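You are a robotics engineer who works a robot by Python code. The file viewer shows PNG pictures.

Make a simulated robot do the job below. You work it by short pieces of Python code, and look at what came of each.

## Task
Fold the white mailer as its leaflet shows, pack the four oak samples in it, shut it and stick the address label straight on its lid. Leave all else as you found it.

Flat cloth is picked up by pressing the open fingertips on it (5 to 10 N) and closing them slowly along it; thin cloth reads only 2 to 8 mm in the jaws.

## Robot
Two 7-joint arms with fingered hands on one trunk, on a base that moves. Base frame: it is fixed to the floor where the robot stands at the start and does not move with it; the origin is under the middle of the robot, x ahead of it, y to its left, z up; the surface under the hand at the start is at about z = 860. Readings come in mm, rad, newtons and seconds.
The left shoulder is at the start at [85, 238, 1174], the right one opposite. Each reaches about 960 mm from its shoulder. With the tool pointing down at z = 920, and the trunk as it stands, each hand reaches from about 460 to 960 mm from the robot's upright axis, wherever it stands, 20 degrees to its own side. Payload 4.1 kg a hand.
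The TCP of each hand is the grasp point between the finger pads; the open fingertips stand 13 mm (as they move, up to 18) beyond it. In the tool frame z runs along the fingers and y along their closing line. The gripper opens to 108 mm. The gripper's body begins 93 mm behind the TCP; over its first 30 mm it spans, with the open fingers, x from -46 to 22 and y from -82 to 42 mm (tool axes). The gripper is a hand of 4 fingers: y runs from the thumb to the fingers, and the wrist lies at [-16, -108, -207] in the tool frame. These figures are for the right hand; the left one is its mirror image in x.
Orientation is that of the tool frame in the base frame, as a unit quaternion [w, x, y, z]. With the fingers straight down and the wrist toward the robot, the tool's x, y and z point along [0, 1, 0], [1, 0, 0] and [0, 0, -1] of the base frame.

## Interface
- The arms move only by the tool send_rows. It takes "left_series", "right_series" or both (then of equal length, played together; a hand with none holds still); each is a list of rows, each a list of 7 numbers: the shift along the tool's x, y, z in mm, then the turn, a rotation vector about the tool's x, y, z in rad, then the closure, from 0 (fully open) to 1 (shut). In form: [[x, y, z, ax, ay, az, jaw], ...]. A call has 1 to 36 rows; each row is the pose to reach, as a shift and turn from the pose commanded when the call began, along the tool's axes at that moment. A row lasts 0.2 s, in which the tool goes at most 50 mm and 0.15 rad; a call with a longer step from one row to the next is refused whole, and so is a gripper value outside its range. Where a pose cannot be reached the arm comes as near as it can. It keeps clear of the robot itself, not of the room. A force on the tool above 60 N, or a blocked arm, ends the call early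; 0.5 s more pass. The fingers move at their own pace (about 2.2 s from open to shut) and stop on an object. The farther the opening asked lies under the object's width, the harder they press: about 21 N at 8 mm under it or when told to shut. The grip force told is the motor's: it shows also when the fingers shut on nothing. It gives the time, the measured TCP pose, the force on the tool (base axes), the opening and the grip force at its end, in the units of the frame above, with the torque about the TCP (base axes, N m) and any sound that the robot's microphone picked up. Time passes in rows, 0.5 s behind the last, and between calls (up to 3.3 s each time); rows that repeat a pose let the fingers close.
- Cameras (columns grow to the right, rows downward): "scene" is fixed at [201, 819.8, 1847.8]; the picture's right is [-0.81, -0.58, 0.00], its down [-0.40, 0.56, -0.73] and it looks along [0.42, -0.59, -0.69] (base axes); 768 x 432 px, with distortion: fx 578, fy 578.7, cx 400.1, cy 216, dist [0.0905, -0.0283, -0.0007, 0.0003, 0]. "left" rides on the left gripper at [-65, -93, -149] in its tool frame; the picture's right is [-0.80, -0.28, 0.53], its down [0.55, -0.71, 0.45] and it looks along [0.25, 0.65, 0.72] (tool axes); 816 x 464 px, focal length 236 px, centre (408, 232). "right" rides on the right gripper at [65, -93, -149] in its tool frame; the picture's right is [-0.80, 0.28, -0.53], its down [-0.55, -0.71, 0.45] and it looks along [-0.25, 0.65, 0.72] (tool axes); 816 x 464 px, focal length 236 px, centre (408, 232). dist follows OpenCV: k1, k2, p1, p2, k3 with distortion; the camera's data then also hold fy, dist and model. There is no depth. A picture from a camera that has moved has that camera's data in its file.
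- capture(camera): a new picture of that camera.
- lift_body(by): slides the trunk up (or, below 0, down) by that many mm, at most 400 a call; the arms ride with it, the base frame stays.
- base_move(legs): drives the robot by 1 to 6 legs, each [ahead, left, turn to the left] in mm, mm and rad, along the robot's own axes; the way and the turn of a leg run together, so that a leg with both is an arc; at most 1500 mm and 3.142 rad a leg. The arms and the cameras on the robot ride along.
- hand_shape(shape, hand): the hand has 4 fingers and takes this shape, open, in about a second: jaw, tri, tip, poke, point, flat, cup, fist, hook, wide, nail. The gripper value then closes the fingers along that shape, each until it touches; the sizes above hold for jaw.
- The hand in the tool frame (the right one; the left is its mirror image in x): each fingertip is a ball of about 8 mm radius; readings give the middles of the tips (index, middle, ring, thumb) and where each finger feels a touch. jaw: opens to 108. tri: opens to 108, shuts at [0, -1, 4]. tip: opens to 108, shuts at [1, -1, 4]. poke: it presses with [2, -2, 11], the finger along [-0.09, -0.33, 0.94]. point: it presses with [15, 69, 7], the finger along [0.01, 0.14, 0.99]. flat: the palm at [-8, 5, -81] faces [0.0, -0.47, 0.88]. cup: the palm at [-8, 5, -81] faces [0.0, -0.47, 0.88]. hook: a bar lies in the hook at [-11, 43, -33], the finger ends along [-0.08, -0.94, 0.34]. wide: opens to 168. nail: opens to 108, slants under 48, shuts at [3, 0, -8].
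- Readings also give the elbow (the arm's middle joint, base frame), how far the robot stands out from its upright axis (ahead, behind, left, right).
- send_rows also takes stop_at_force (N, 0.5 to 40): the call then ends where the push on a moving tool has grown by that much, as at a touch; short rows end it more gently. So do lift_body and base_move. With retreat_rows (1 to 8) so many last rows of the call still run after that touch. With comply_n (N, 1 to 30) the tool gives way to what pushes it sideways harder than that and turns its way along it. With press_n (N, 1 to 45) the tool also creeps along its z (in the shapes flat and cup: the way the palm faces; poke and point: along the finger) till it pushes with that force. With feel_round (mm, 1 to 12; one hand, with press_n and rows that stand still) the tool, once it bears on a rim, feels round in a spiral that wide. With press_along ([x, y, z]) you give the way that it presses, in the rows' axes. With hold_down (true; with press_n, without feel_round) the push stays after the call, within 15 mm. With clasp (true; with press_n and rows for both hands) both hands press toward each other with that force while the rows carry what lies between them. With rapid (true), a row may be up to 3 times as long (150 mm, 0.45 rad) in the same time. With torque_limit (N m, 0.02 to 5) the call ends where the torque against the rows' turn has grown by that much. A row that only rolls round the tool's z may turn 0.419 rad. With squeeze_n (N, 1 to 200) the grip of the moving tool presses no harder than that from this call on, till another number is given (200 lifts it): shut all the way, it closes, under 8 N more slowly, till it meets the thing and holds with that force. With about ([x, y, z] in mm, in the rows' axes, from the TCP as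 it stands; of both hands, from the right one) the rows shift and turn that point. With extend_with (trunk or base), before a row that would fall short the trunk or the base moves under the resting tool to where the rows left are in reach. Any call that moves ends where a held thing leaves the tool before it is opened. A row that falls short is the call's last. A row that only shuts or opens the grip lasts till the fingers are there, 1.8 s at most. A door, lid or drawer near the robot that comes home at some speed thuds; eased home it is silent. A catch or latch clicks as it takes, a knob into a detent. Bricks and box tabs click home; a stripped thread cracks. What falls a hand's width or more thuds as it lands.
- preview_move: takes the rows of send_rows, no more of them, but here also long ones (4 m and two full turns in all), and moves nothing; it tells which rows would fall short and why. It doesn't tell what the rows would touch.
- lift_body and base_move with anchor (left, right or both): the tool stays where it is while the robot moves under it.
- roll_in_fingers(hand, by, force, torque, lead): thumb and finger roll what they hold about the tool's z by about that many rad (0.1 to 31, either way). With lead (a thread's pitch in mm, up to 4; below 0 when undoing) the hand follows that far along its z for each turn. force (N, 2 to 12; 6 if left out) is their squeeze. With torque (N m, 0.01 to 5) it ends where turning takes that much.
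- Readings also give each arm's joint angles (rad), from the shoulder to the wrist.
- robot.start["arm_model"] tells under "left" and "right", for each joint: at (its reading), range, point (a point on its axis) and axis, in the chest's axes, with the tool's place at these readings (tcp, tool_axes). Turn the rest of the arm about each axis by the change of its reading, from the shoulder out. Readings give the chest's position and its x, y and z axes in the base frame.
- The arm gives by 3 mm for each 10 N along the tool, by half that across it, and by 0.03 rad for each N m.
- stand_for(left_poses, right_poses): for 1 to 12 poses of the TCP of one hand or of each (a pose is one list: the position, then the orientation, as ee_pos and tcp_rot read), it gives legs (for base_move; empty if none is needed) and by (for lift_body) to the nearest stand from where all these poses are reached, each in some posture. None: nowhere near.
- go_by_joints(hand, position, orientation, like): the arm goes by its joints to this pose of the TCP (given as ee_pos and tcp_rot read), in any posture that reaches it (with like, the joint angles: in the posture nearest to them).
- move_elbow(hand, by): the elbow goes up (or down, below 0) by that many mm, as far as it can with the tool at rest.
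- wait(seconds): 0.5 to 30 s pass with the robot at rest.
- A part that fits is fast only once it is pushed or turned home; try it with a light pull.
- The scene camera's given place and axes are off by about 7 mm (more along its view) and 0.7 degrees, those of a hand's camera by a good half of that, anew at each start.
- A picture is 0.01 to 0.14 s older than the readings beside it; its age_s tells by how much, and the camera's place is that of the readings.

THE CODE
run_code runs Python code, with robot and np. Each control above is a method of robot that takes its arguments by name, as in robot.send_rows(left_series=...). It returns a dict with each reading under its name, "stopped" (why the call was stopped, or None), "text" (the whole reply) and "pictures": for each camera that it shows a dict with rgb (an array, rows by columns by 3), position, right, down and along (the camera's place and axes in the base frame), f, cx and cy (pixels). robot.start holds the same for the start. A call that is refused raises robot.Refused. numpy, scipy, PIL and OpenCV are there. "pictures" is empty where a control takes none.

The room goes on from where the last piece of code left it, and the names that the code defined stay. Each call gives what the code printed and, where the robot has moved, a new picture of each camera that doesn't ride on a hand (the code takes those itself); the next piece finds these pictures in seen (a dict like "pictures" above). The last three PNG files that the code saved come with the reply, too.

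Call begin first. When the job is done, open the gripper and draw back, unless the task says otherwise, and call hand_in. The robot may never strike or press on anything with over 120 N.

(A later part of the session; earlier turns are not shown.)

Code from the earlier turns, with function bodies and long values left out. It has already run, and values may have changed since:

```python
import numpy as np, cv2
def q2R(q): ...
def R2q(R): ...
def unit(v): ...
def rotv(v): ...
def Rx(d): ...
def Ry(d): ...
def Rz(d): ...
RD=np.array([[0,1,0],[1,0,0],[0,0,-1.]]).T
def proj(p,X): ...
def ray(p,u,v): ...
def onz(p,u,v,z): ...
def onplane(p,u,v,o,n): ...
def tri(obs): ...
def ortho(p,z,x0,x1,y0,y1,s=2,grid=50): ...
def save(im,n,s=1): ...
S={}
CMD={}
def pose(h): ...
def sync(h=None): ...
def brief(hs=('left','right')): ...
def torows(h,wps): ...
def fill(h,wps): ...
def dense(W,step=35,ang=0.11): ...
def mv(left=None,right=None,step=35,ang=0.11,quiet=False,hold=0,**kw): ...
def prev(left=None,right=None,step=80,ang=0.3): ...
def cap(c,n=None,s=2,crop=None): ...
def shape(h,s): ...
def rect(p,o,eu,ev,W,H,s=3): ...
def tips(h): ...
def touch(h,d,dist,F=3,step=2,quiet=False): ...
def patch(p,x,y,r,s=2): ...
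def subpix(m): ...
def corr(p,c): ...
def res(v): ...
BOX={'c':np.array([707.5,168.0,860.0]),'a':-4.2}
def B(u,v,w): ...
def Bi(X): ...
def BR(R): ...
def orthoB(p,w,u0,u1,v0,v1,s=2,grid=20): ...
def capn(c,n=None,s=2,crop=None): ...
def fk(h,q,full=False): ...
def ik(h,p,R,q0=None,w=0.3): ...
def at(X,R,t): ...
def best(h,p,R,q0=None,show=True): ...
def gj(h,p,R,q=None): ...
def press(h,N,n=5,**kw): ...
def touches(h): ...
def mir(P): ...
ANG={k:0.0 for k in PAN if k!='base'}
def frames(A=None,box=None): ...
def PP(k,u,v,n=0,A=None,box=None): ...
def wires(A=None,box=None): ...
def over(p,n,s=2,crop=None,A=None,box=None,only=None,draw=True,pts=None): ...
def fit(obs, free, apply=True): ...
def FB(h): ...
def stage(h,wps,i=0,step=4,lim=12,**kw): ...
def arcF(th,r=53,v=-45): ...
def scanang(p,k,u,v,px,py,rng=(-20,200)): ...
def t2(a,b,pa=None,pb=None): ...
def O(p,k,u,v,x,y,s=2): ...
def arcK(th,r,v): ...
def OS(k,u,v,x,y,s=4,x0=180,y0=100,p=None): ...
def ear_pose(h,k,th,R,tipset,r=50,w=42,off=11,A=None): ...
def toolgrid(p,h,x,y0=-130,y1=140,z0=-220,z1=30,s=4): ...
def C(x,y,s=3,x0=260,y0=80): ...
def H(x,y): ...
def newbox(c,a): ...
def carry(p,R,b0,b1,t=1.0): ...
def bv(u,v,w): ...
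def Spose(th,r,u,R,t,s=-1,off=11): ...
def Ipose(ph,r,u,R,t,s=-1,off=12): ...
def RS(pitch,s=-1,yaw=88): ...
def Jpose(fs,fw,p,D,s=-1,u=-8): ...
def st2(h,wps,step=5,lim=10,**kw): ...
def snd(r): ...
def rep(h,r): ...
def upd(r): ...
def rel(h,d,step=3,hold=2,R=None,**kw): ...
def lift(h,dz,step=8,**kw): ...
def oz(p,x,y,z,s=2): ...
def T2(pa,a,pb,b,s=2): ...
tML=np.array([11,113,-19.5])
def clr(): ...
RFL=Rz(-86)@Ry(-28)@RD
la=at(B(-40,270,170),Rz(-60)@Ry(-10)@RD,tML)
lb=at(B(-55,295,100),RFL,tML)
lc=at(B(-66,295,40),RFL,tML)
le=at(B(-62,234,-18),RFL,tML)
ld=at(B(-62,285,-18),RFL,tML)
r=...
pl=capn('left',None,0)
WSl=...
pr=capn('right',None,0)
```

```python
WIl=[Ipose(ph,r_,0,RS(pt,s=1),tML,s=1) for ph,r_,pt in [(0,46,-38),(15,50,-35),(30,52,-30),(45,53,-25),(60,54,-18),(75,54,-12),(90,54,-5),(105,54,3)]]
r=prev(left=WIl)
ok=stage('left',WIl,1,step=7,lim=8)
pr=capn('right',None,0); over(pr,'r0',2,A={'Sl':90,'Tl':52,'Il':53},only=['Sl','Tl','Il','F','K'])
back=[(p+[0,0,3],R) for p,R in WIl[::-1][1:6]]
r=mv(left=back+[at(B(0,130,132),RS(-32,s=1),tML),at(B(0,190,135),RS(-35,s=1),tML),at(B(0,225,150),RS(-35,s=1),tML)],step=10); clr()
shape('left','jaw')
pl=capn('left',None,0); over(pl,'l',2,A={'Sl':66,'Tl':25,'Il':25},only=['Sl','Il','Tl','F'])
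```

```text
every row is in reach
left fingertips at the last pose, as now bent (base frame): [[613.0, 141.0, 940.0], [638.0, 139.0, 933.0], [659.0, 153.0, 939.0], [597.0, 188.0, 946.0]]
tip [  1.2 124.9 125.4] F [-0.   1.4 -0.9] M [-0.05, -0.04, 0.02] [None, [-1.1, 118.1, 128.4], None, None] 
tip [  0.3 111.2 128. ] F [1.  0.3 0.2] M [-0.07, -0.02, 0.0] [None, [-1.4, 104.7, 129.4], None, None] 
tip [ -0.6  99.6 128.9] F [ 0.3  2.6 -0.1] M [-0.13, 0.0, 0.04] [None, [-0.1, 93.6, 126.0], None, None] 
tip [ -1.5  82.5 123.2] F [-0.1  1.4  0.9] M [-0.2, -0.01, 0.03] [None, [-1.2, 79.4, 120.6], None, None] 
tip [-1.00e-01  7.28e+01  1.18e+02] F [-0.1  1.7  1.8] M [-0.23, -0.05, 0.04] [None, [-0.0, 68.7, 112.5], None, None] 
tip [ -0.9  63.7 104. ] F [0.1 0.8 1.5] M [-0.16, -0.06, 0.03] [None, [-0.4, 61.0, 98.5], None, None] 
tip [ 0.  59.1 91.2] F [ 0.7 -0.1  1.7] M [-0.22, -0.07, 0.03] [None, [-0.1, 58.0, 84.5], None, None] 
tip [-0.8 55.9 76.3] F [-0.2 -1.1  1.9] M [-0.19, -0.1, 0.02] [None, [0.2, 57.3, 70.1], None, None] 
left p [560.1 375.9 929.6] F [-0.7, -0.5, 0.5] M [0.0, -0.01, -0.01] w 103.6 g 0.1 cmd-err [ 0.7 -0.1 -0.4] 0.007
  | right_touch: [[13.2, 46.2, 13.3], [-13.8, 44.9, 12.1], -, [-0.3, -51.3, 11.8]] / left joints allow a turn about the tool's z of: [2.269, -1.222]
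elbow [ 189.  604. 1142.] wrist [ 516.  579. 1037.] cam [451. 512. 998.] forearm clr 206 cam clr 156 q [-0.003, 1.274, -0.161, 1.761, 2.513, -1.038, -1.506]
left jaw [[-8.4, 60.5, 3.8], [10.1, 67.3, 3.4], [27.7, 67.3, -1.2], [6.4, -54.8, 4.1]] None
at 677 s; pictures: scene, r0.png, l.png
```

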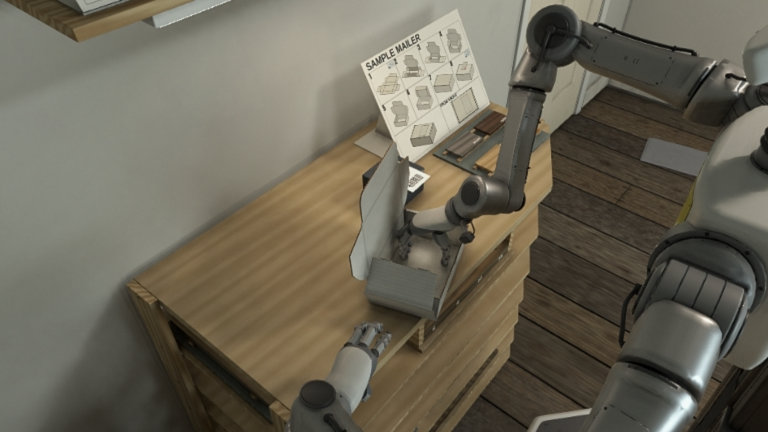

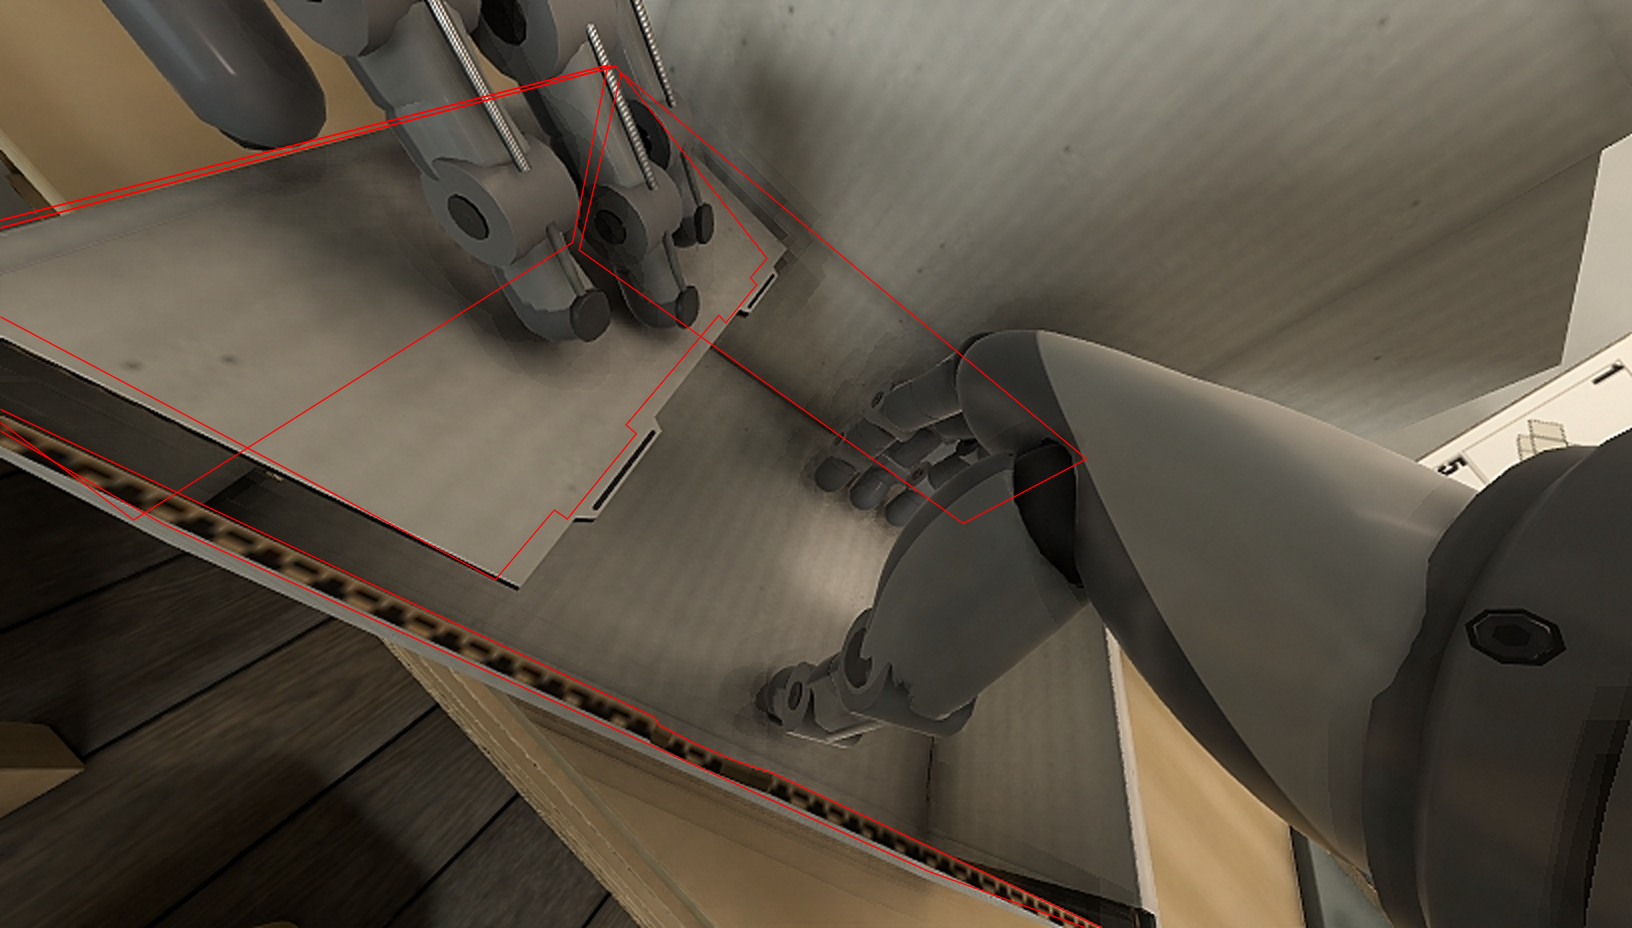

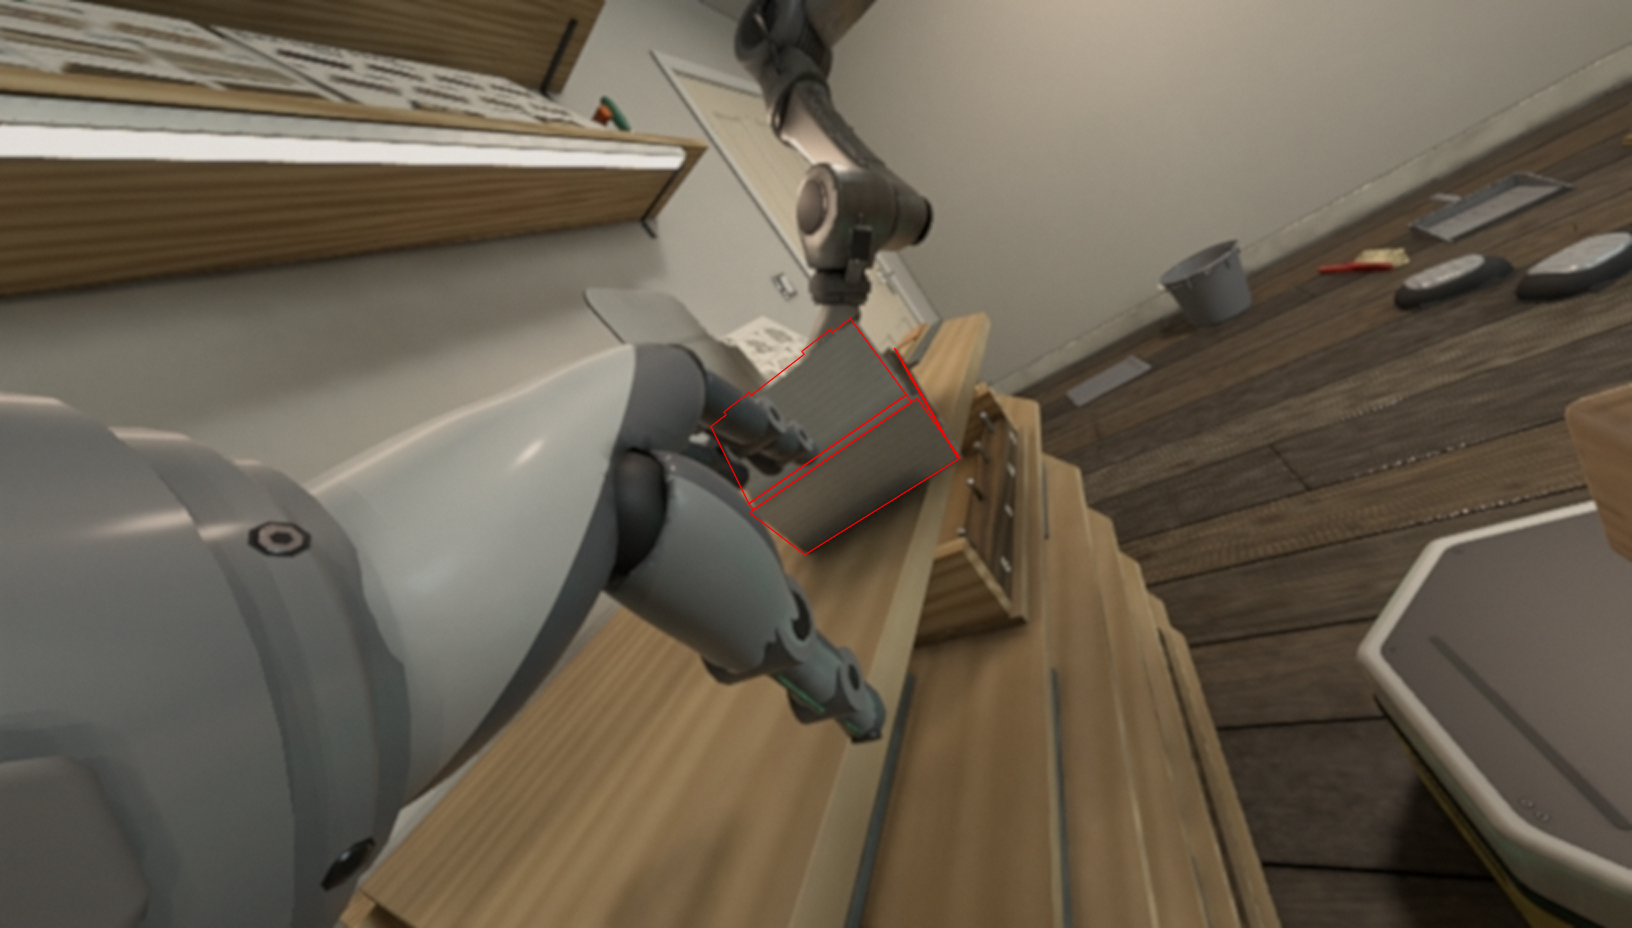

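```python
JPl=[(-60,145,40,91),(-20,128,40,91),(12,125,40,91),(31,120,40,91),(42,111,38,87),(52,100,33,83),(57,86,26,79),(58,72,18,74),(55,58,10,67),(49,45,2,60),(41,35,-2,52)]
WJl=[Jpose(*a,s=1) for a in JPl]
r=prev(left=WJl)
r=mv(left=[WJl[0]],step=20,hold=3); clr()
ok=st2('left',WJl[1:],step=7)
pr=capn('right',None,0); over(pr,'r',2,A={'Sl':90,'Tl':75,'Il':75},only=['Sl','Tl','Il','slot0','slot2'])
```

```text
every row is in reach
left fingertips at the last pose, as now bent (base frame): [[628.0, 120.0, 893.0], [648.0, 117.0, 893.0], [666.0, 121.0, 898.0], [613.0, 233.0, 897.0]]
left p [593.1 290.  978.2] F [-0.7, -0.2, 0.3] M [0.0, 0.02, 0.02] w 75.8 g 0.1 cmd-err [-2.6 -1.9  0.6] 0.005
  | right_touch: [[12.7, 45.0, 11.9], [-14.1, 45.1, 12.2], -, [-1.5, -50.9, 12.3]] / left joints allow a turn about the tool's z of: [2.618, -0.873]
elbow [ 226.  594. 1129.] wrist [ 551.  503. 1067.] cam [ 486.  434. 1032.] forearm clr 232 cam clr 207 q [0.138, 1.222, -0.227, 1.904, 2.47, -0.899, -1.347]
mid [  0.5 134.6 129.3] th [ -4.6 204.9  71.2] F [ 0.1 -0.7 -0.1] w 75.8 g 0.0 None  []
mid [  0.5 105.5 123.2] th [ -4.7 176.1  65.5] F [-0.  -1.3  0.2] w 75.7 g 0.0 None  []
mid [  3.6  84.8 121.4] th [ -1.5 154.9  63.1] F [0.5 0.8 0. ] w 75.7 g 0.0 [None, [7.5, 77.3, 114.6], None, None]  []
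mid [  2.   72.4 111.7] th [ -2.5 141.   59.1] F [ 1.2 -0.1  0.2] w 71.6 g 0.0 [None, [6.7, 67.3, 104.7], None, None]  []
mid [  2.7  64.4 101.1] th [ -2.9 134.4  57.5] F [0.4 0.8 0.8] w 69.3 g 0.0 [None, [7.1, 59.0, 94.3], None, None]  []
mid [ 1.6 57.8 86.1] th [ -4.3 129.6  52.4] F [-0.4  0.8  1.6] w 64.0 g 0.1 [None, [3.5, 55.0, 77.9], None, None]  []
mid [ 1.4 57.4 73.1] th [ -3.7 129.4  50.6] F [-0.2 -0.4  0.7] w 59.3 g 0.0 [None, [1.3, 55.9, 63.7], None, None]  []
mid [ 0.7 63.  57.8] th [ -5.6 124.6  48.4] F [0.1 0.9 2.4] w 46.0 g 1.7 [[-18.5, 66.5, 51.6], [-2.4, 62.5, 49.4], None, [-5.3, 118.3, 49.3]]  []
mid [ 2.2 65.9 46.9] th [ -5.8 124.2  45.5] F [ 1.  -0.5  2.5] w 43.2 g 1.6 [[-16.5, 71.3, 41.5], [-1.9, 67.3, 38.2], None, [-5.4, 117.2, 45.8]]  []
mid [ 0.6 76.5 37. ] th [ -7.6 124.4  39.1] F [0.4 2.4 3.7] w 34.4 g 3.7 [[-17.3, 83.0, 32.7], None, None, [-7.1, 118.8, 38.7]]  []
at 693 s; pictures: scene, r.png
```

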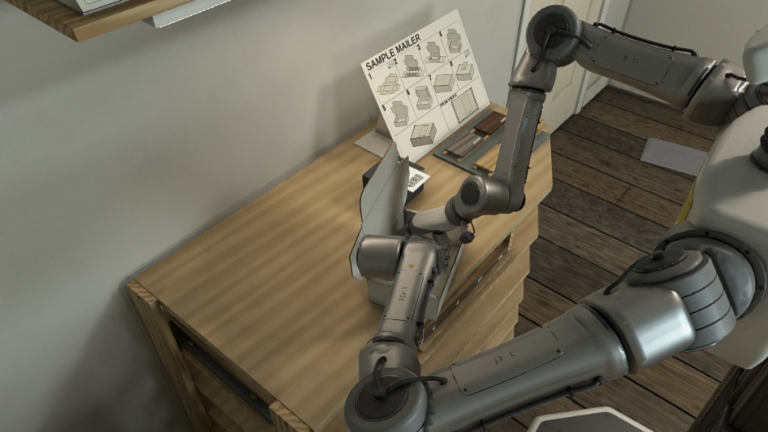

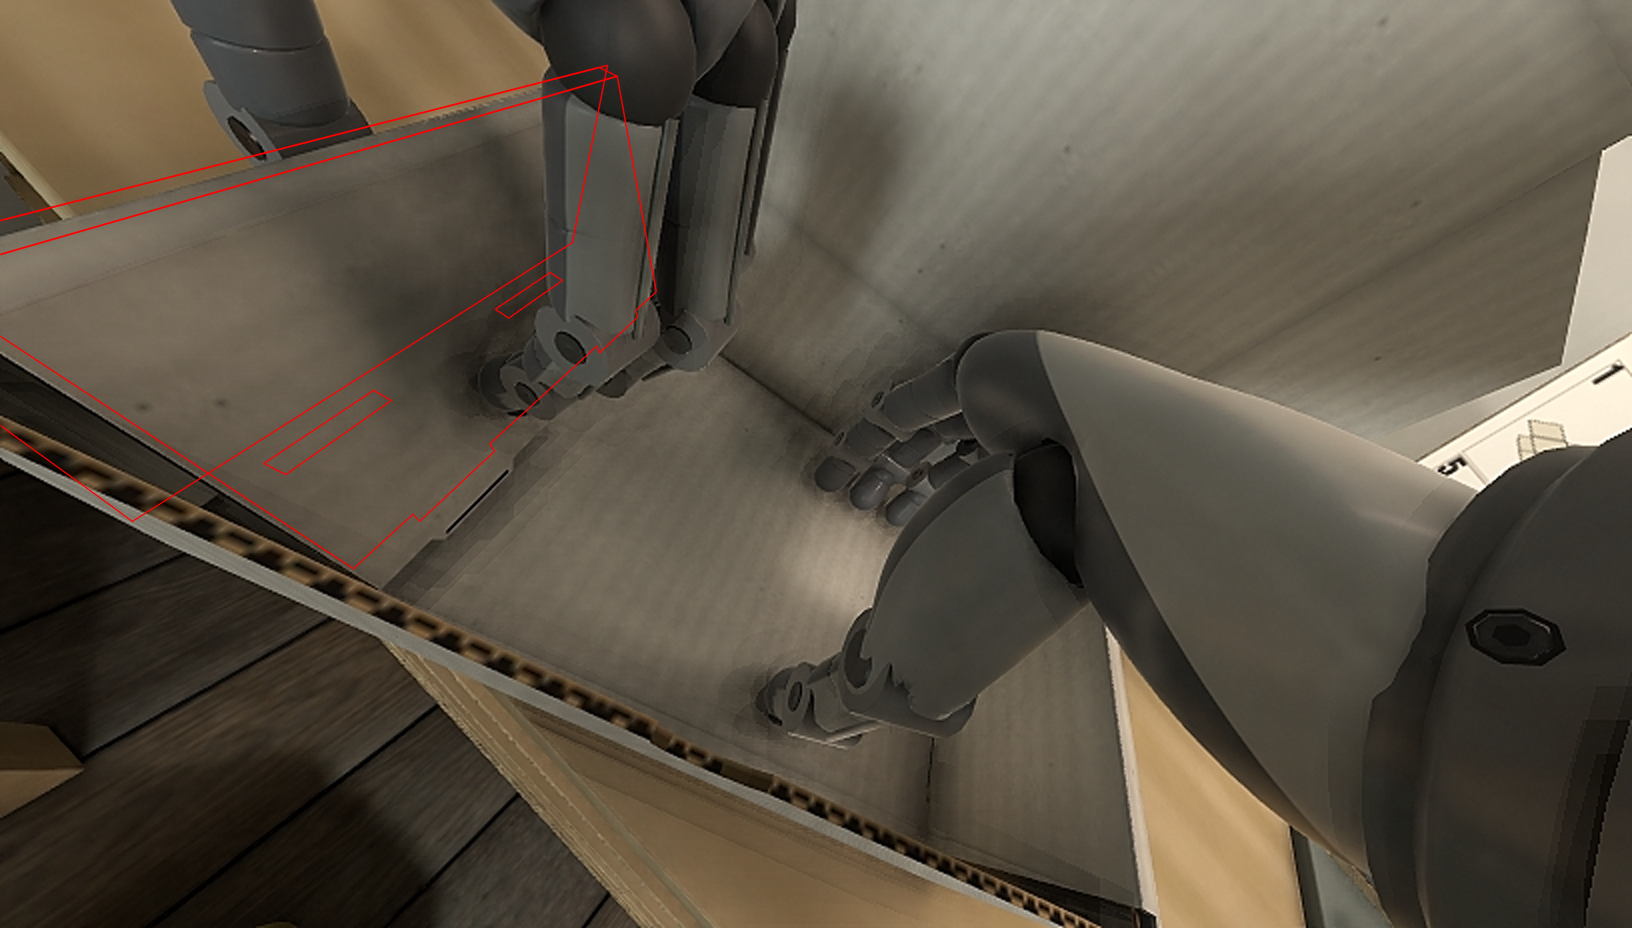

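```python
def Tpose(tw,p,D,j,s=1,u=-8,tv=124.5):
    R=BR(Rz(-s*90)@Ry(-p)@RD)
    P,R=at(B(u,s*tv,tw),R,np.array([0,-D/2,3.0])); return (P,R,j)
j=lambda D:(122.5-D)/105.5
for tw,p,D,jj in [(35,-2,40,j(40)),(34,2,34,j(30)),(34,7,30,1.0),(34,12,26,1.0),(34,17,23,1.0),(34,22,22,1.0)]:
    r=mv(left=[Tpose(tw,p,D,jj)],step=2.5,ang=0.025,hold=3,quiet=True); rep('left',r)
    if r['stopped'] or np.linalg.norm(S['left_force'])>14 or S['left_width']<11: break
pr=capn('right',None,0); over(pr,'r',2,A={'Sl':90,'Tl':90,'Il':90},only=['Sl','Tl','Il','slot0','slot2'])
```

```text
mid [ 1.4 87.  35.1] th [ -7.9 122.4  37.6] F [1.6 6.7 5.8] w 25.2 g 6.7  []
mid [ 2.2 90.1 37.6] th [ -8.2 123.2  36.2] F [2.  4.2 5. ] w 22.3 g 21.1  []
mid [ 0.9 92.  39.4] th [ -7.9 124.5  36.8] F [3.6 0.2 1.3] w 22.4 g 21.2  []
mid [ 2.9 95.5 42.1] th [ -7.3 124.4  37.8] F [-1.1 -1.  -1.4] w 19.6 g 20.7  []
mid [ 2.5 99.1 41.7] th [ -8.6 124.9  35.8] F [ 1.4 -1.9 -0.8] w 16.0 g 21.3  []
mid [  0.5 100.1  41.1] th [ -8.9 122.4  34.4] F [ 2.  -1.3 -0.2] w 14.9 g 20.8  []
at 704 s; pictures: scene, r.png
```

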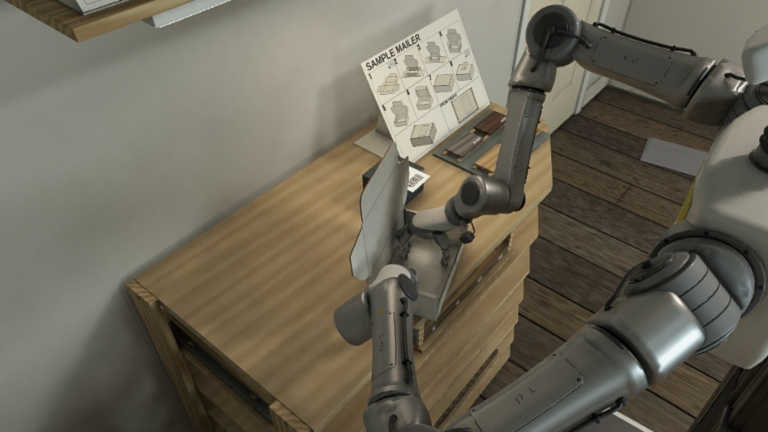

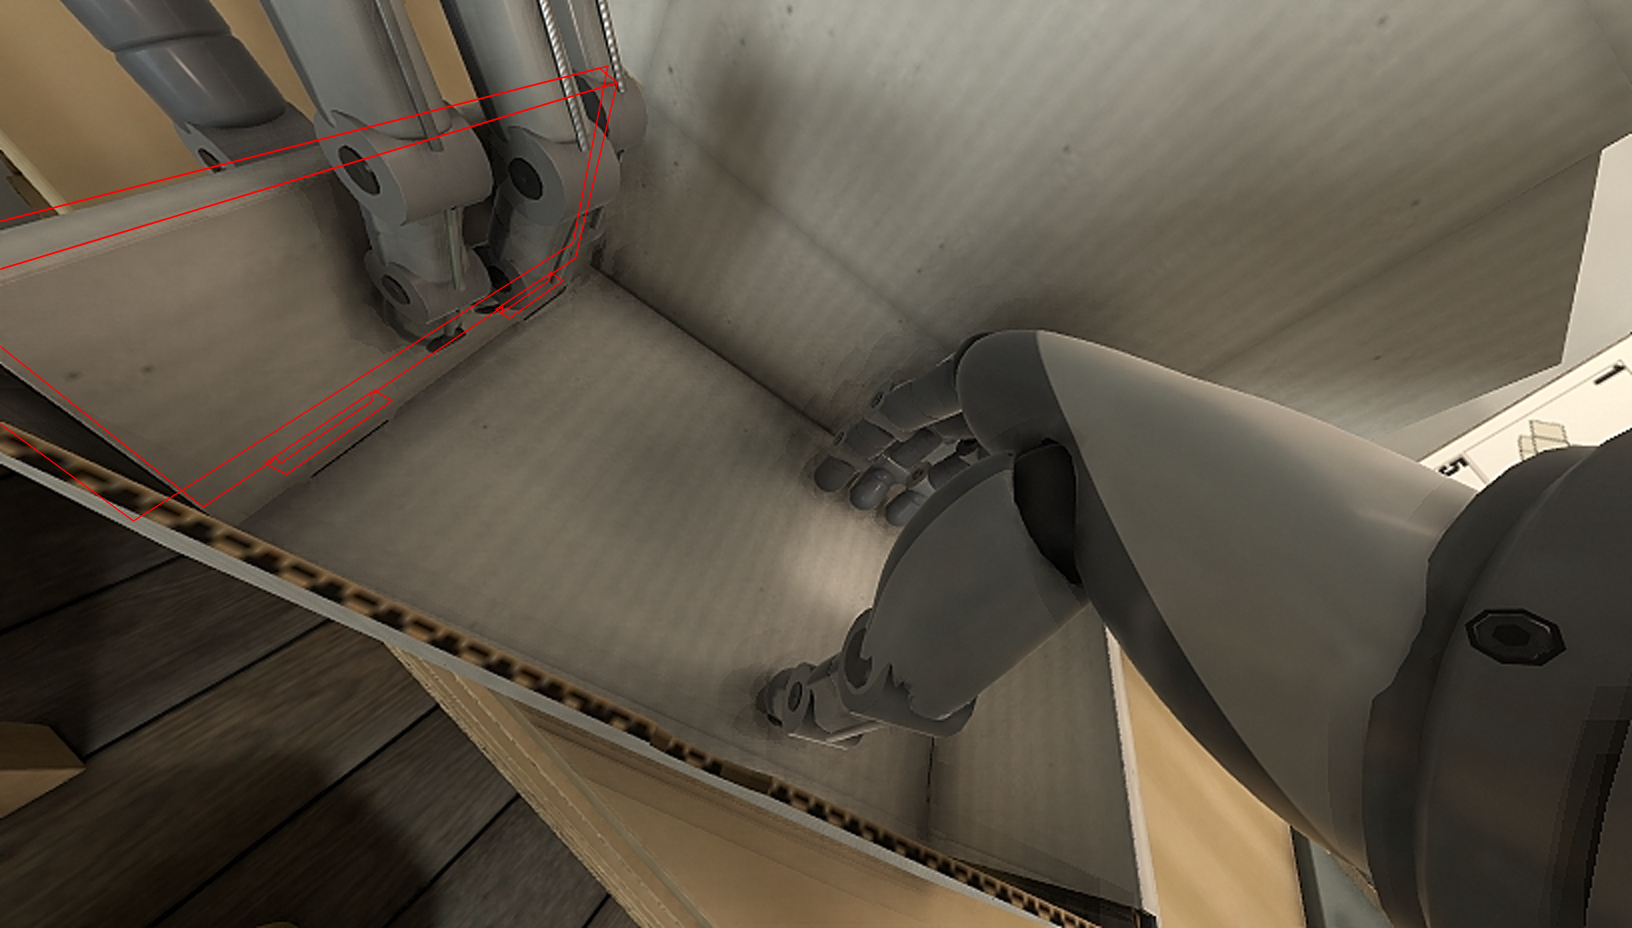

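```python
for tw,p,D,jj in [(36,27,21,1.0),(36,31,21,1.0)]:
    r=mv(left=[Tpose(tw,p,D,jj)],step=2.5,ang=0.025,hold=3,quiet=True); rep('left',r)
    if r['stopped'] or np.linalg.norm(S['left_force'])>14 or S['left_width']<11.8: break
print(touches('left'))
pr=capn('right',None,0); over(pr,'r',4,crop=(0,50,400,320),A={'Sl':90,'Tl':90,'Il':90},only=['slot0','slot2'])
```

```text
mid [  2.2 103.7  44.3] th [ -8.5 123.2  35.7] F [ 1.1 -1.4 -2.8] w 13.7 g 20.7  []
mid [  2.5 104.3  45. ] th [ -8.3 123.1  35.1] F [ 0.9 -5.1 -4.2] w 14.0 g 20.3  []
[[-17.9, 108.8, 73.1], [1.5, 109.1, 44.6], [19.6, 110.4, 48.0], [-8.6, 118.3, 33.9]]
at 708 s; pictures: scene, r.png
```

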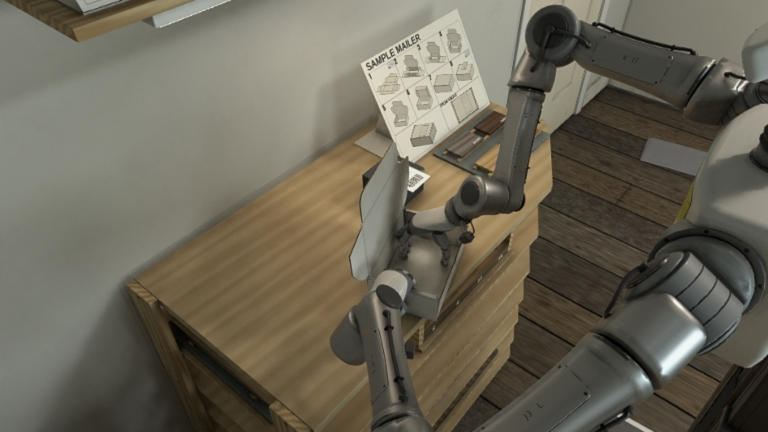

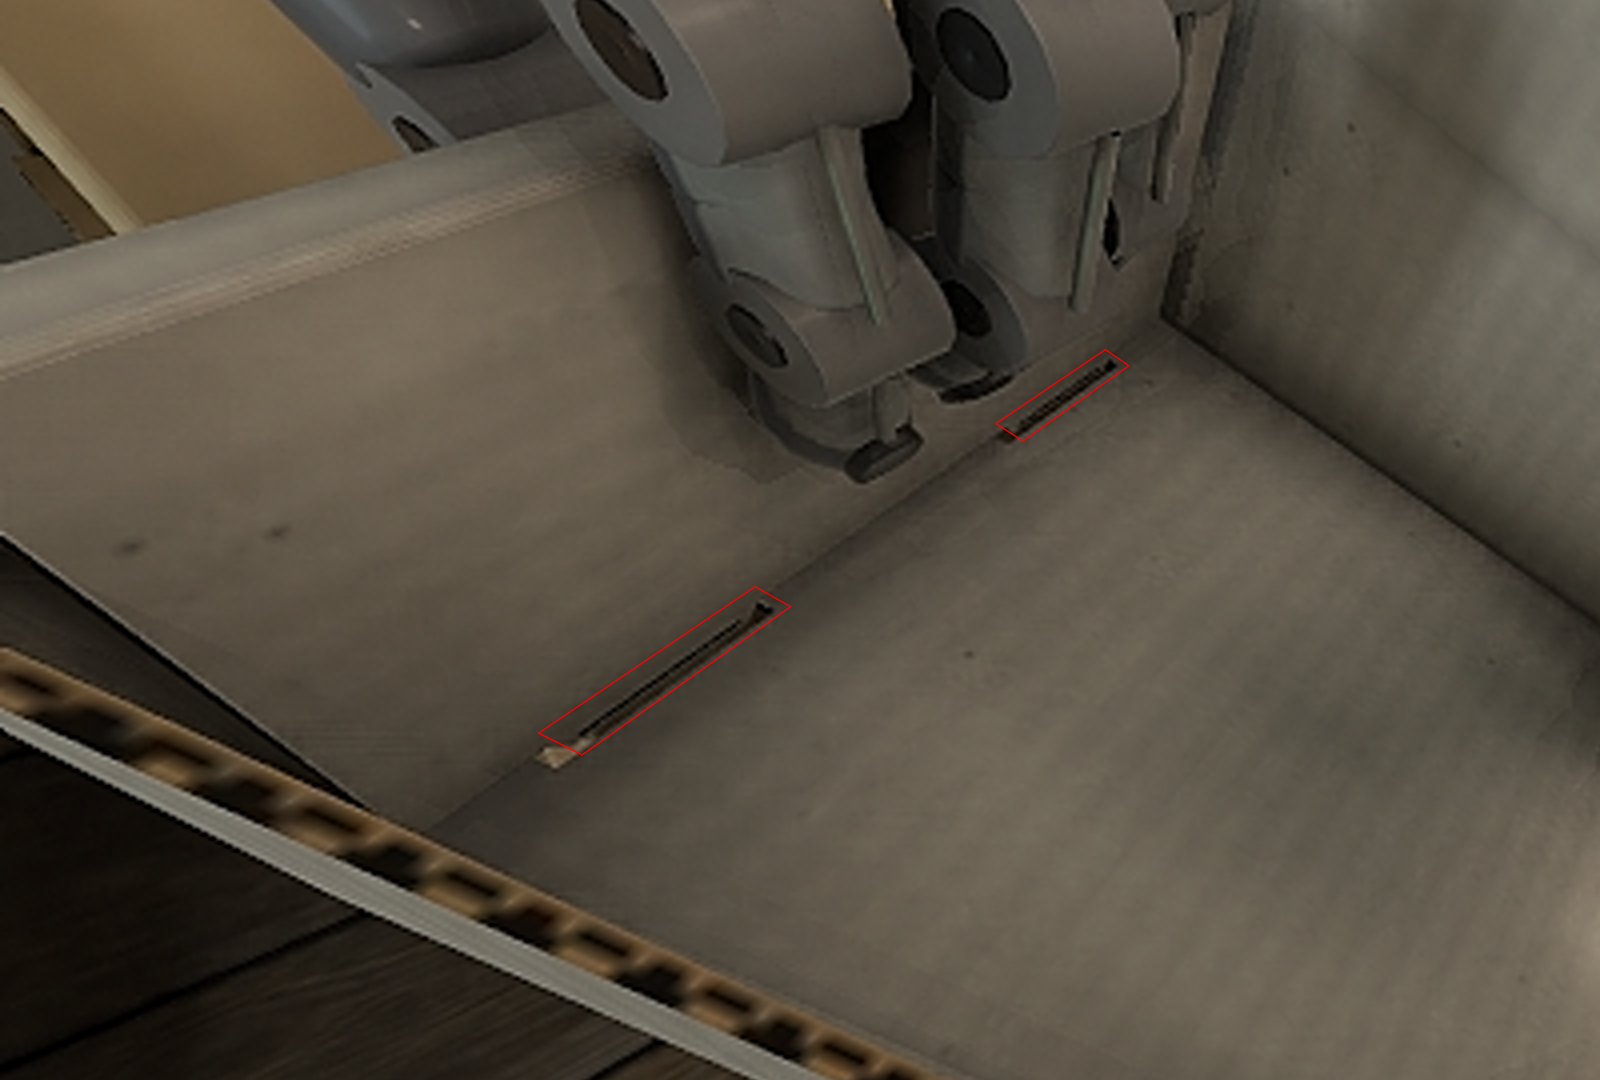

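```python
for tw,p,D,jj in [(34,22,21,1.0),(33,13,21,1.0),(32,4,21,1.0)]:
    r=mv(left=[Tpose(tw,p,D,jj,tv=123.5)],step=2.5,ang=0.025,hold=3,quiet=True); rep('left',r)
    if r['stopped'] or np.linalg.norm(S['left_force'])>14: break
pr=capn('right',None,0); over(pr,'r',4,crop=(0,50,400,320),draw=False)
```

```text
mid [  2.4 103.2  43.4] th [ -8.3 123.2  36.2] F [0.  2.  0.6] w 13.0 g 21.5  []
mid [  1.4 103.4  40.3] th [ -9.  122.6  36. ] F [1.3 1.6 2.2] w 12.1 g 21.1  []
mid [  1.8 102.3  39. ] th [ -7.5 123.   36.6] F [0.7 3.2 6.5] w 12.4 g 20.8  []
at 716 s; pictures: scene, r.png
```

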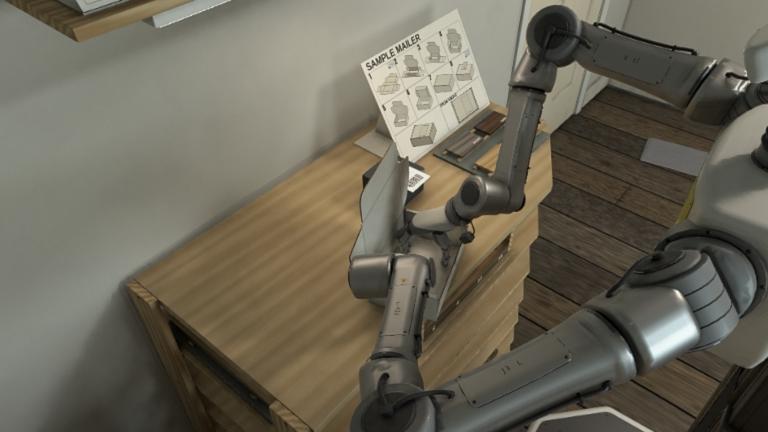

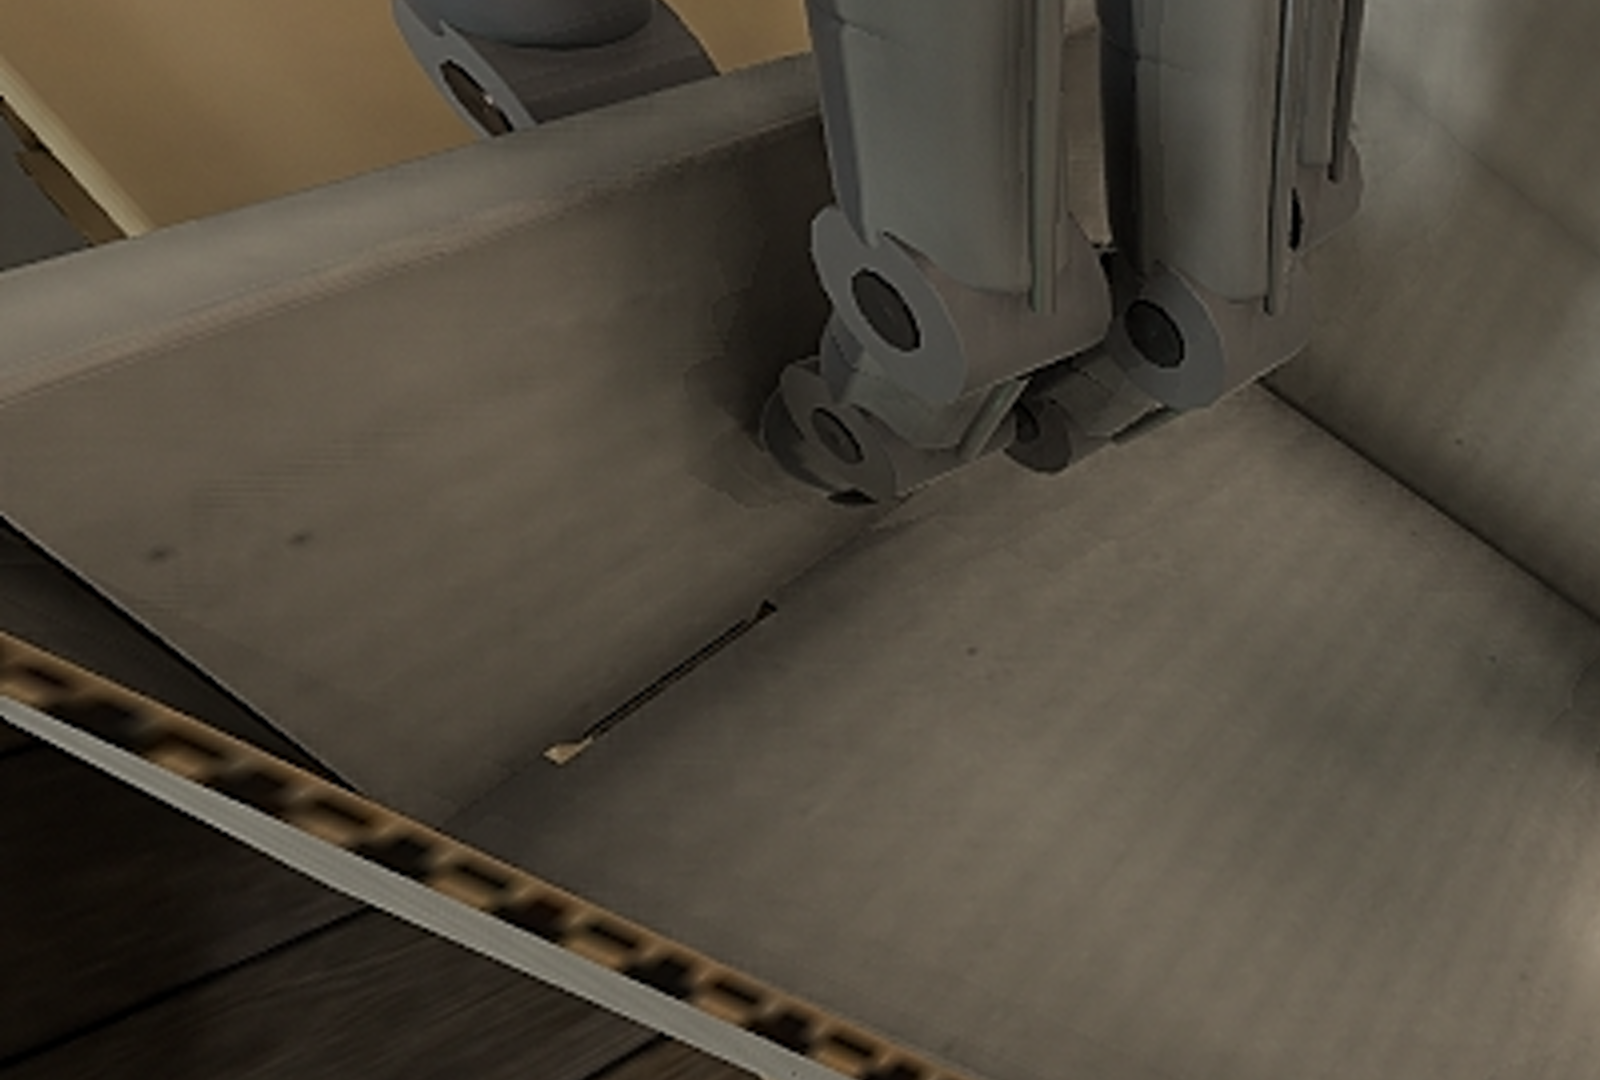

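```python
r=mv(left=[Tpose(32,-4,21,1.0,tv=124.5)],step=2.5,ang=0.025,hold=3,quiet=True); rep('left',r)
if not snd(r):
    r=rel('left',[0,0,-2],step=1); rep('left',r)
pr=capn('right',None,0); over(pr,'r',4,crop=(0,50,400,320),draw=False)
```

```text
SOUND: heard: click, click
mid [  1.2 103.   37.5] th [ -9.  123.1  37.4] F [1.2 1.  8.9] w 11.4 g 20.9  ['heard: click, click']
at 718 s; pictures: scene, r.png
```

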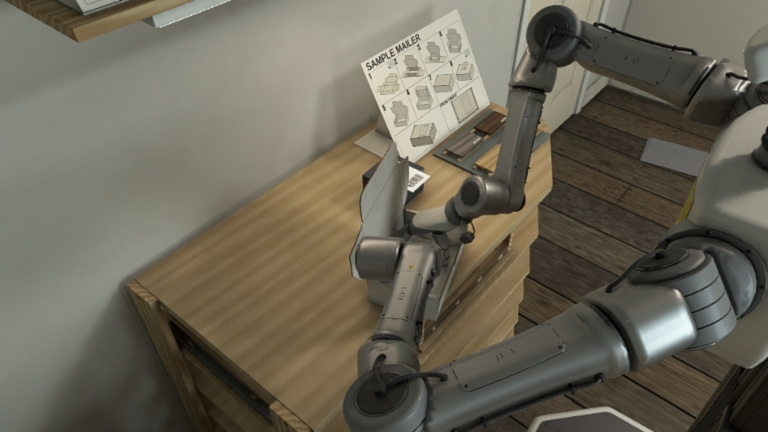

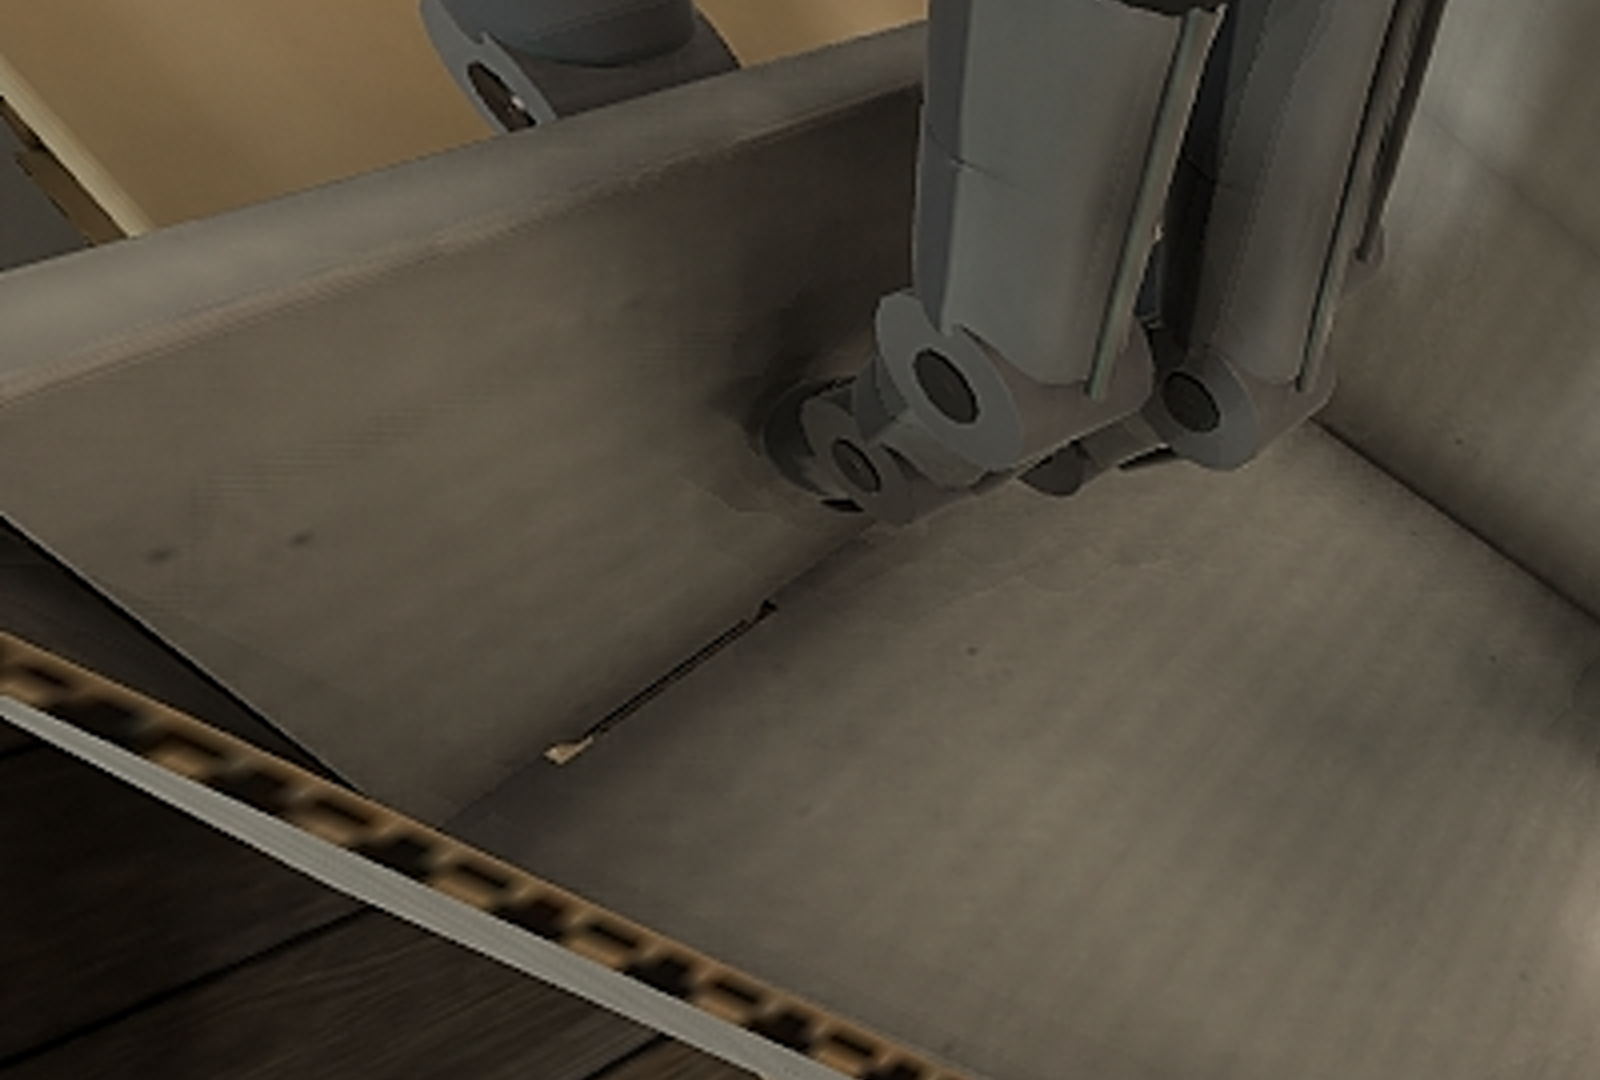

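```python
ANG.update({'Sl':90,'Tl':90,'Il':90,'EFl':90,'EKl':90,'F':86.5})
r=lift('right',12,step=5); sync('right')
p,R=pose('right')
r=mv(right=[(p+bv(-10,0,120),R),(np.array([620,-150,1090.]),Rz(20)@RD)],step=25,quiet=True)
for i in range(6):
    r=rel('left',[0,0,1.5]); print(S['left_mean force'], pose('left')[0])
    if S['left_mean force'][2]<0.8: break
sync('left')
b0=dict(BOX); b1=newbox((700,150),-8)
p,R=CMD['left']
Wc=[carry(p+[0,0,0.5],R,b0,b1,t) for t in (0.25,0.5,0.75,1.0)]
r=prev(left=Wc)
if 'every row' in r['text']:
    r=mv(left=Wc,step=8,ang=0.04,hold=2); BOX.update(b1); rep('left',r)
pr=capn('right',None,0); over(pr,'r',2)
```

```text
[-1.04, 2.54, 7.17] [617.7 190.8 899.2]
[-1.16, 2.16, 4.99] [617.7 190.9 899.5]
[-0.43, 0.91, 2.51] [617.1 190.  900.3]
[-0.23, -0.12, 0.08] [617.1 190.8 901.2]
every row is in reach
left fingertips at the last pose, as now bent (base frame): [[697.0, 255.0, 897.0], [716.0, 252.0, 899.0], [733.0, 249.0, 902.0], [708.0, 273.0, 900.0]]
left p [707.5 262.2 901.9] F [0.4, -0.1, -1.0] M [-0.04, 0.0, 0.0] w 9.2 g 20.5 cmd-err [ 0.5  0.4 -0.2] 0.005
  | left_touch: [[-10.2, 4.8, 4.5], [9.4, 5.5, 3.9], [26.6, 4.0, 0.3], [-0.3, -5.2, 2.5]] / left joints allow a turn about the tool's z of: [2.269, -3.491]
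mid [  1.6 102.   39.1] th [ -9.4 122.5  40.1] F [ 0.4 -0.  -1. ] w 9.2 g 20.5  []
at 732 s; pictures: scene, r.png
```

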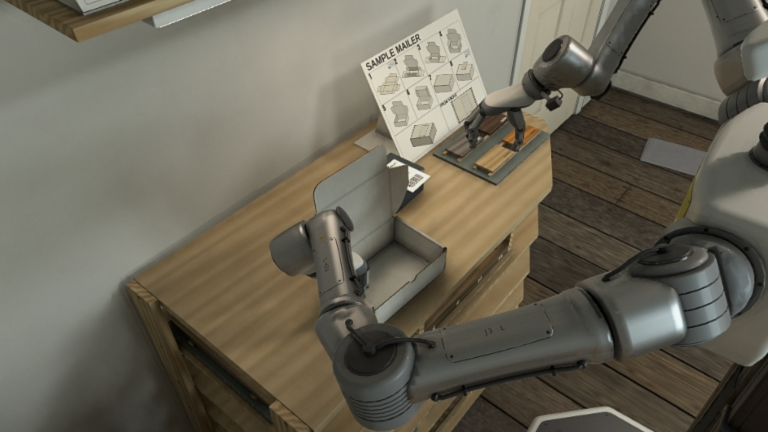

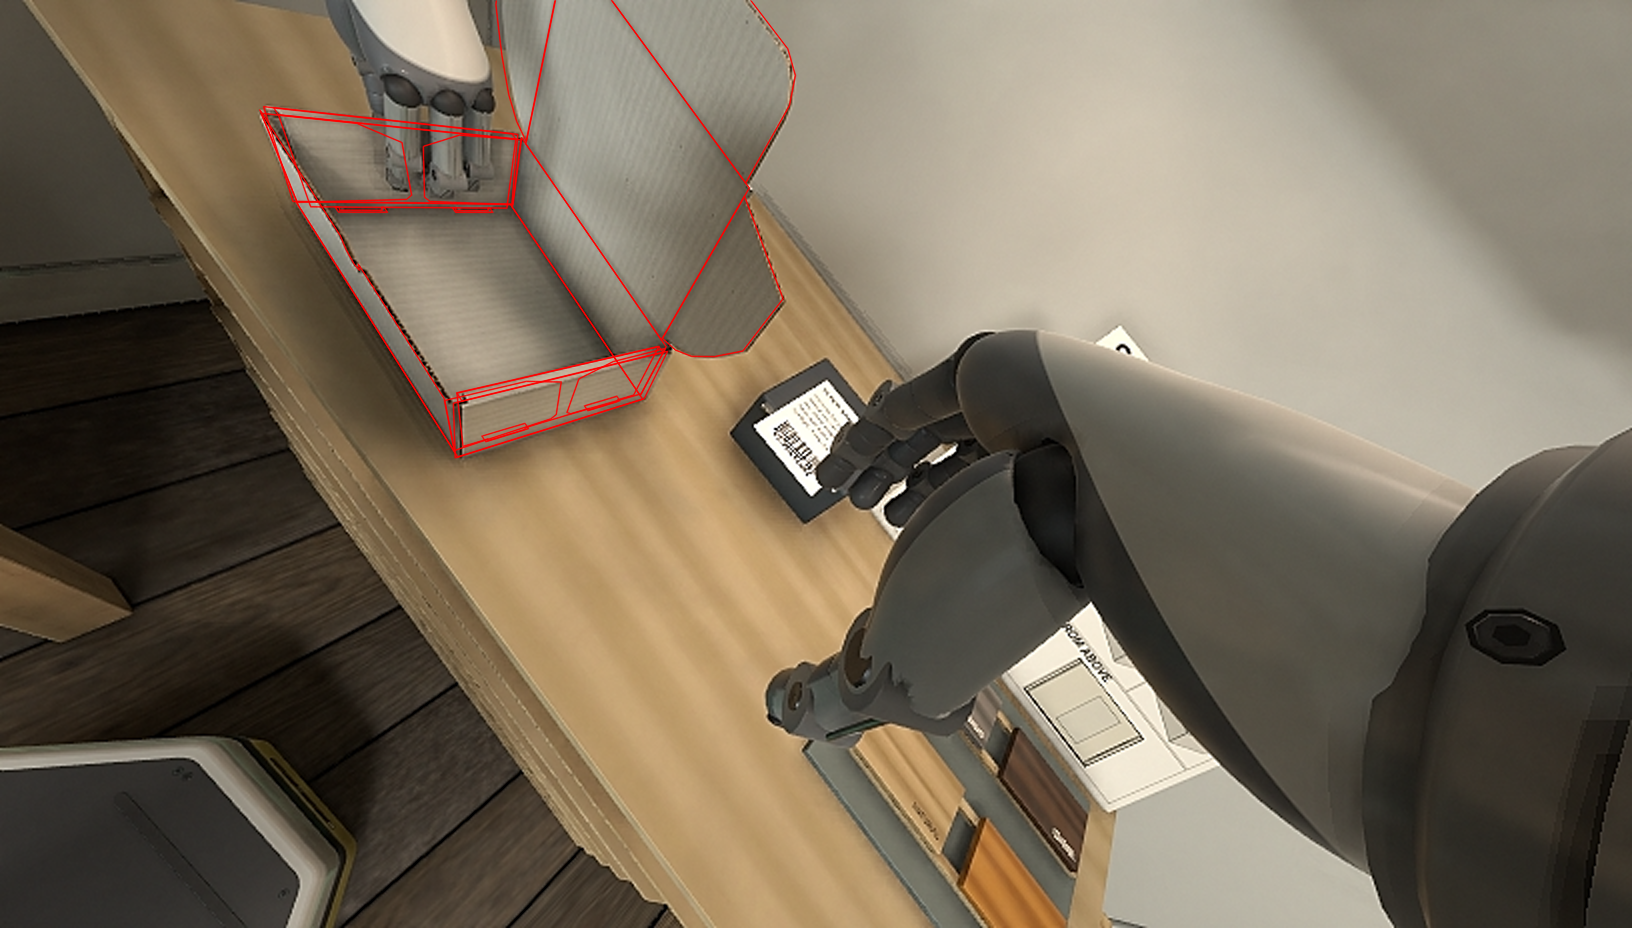

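```python
r=rel('left',[0,0,-3.5],step=1.5); rep('left',r)
r=mv(left=[(None,None,0.65)],hold=5,quiet=True); rep('left',r)
r=lift('left',80,step=15); sync('left')
p,R=pose('left')
r=mv(left=[(p+bv(-40,60,40),R),(np.array([600,380,1060.]),Rz(-50)@RD)],step=30,quiet=True); print(S['left_elbow'])
r=mv(right=[(np.array([680,-470,1010.]),RD,0.0)],step=35,quiet=True)
pA=capn('right','ra',2)
r=mv(right=[(np.array([740,-560,1000.]),Rz(15)@Ry(8)@RD,0.0)],step=35,quiet=True)
pB=capn('right','rb',2)
```

```text
mid [  2.2 102.5  36.7] th [ -8.8 123.   37.7] F [ 1.4 -0.2  2.5] w 9.2 g 21.3  []
mid [ 1.2 86.2 31.4] th [ -6.7 139.   36.2] F [-0.   0.3 -0.6] w 38.4 g 0.1  []
[238.8, 605.2, 1358.9]
at 745 s; pictures: scene, ra.png, rb.png
```

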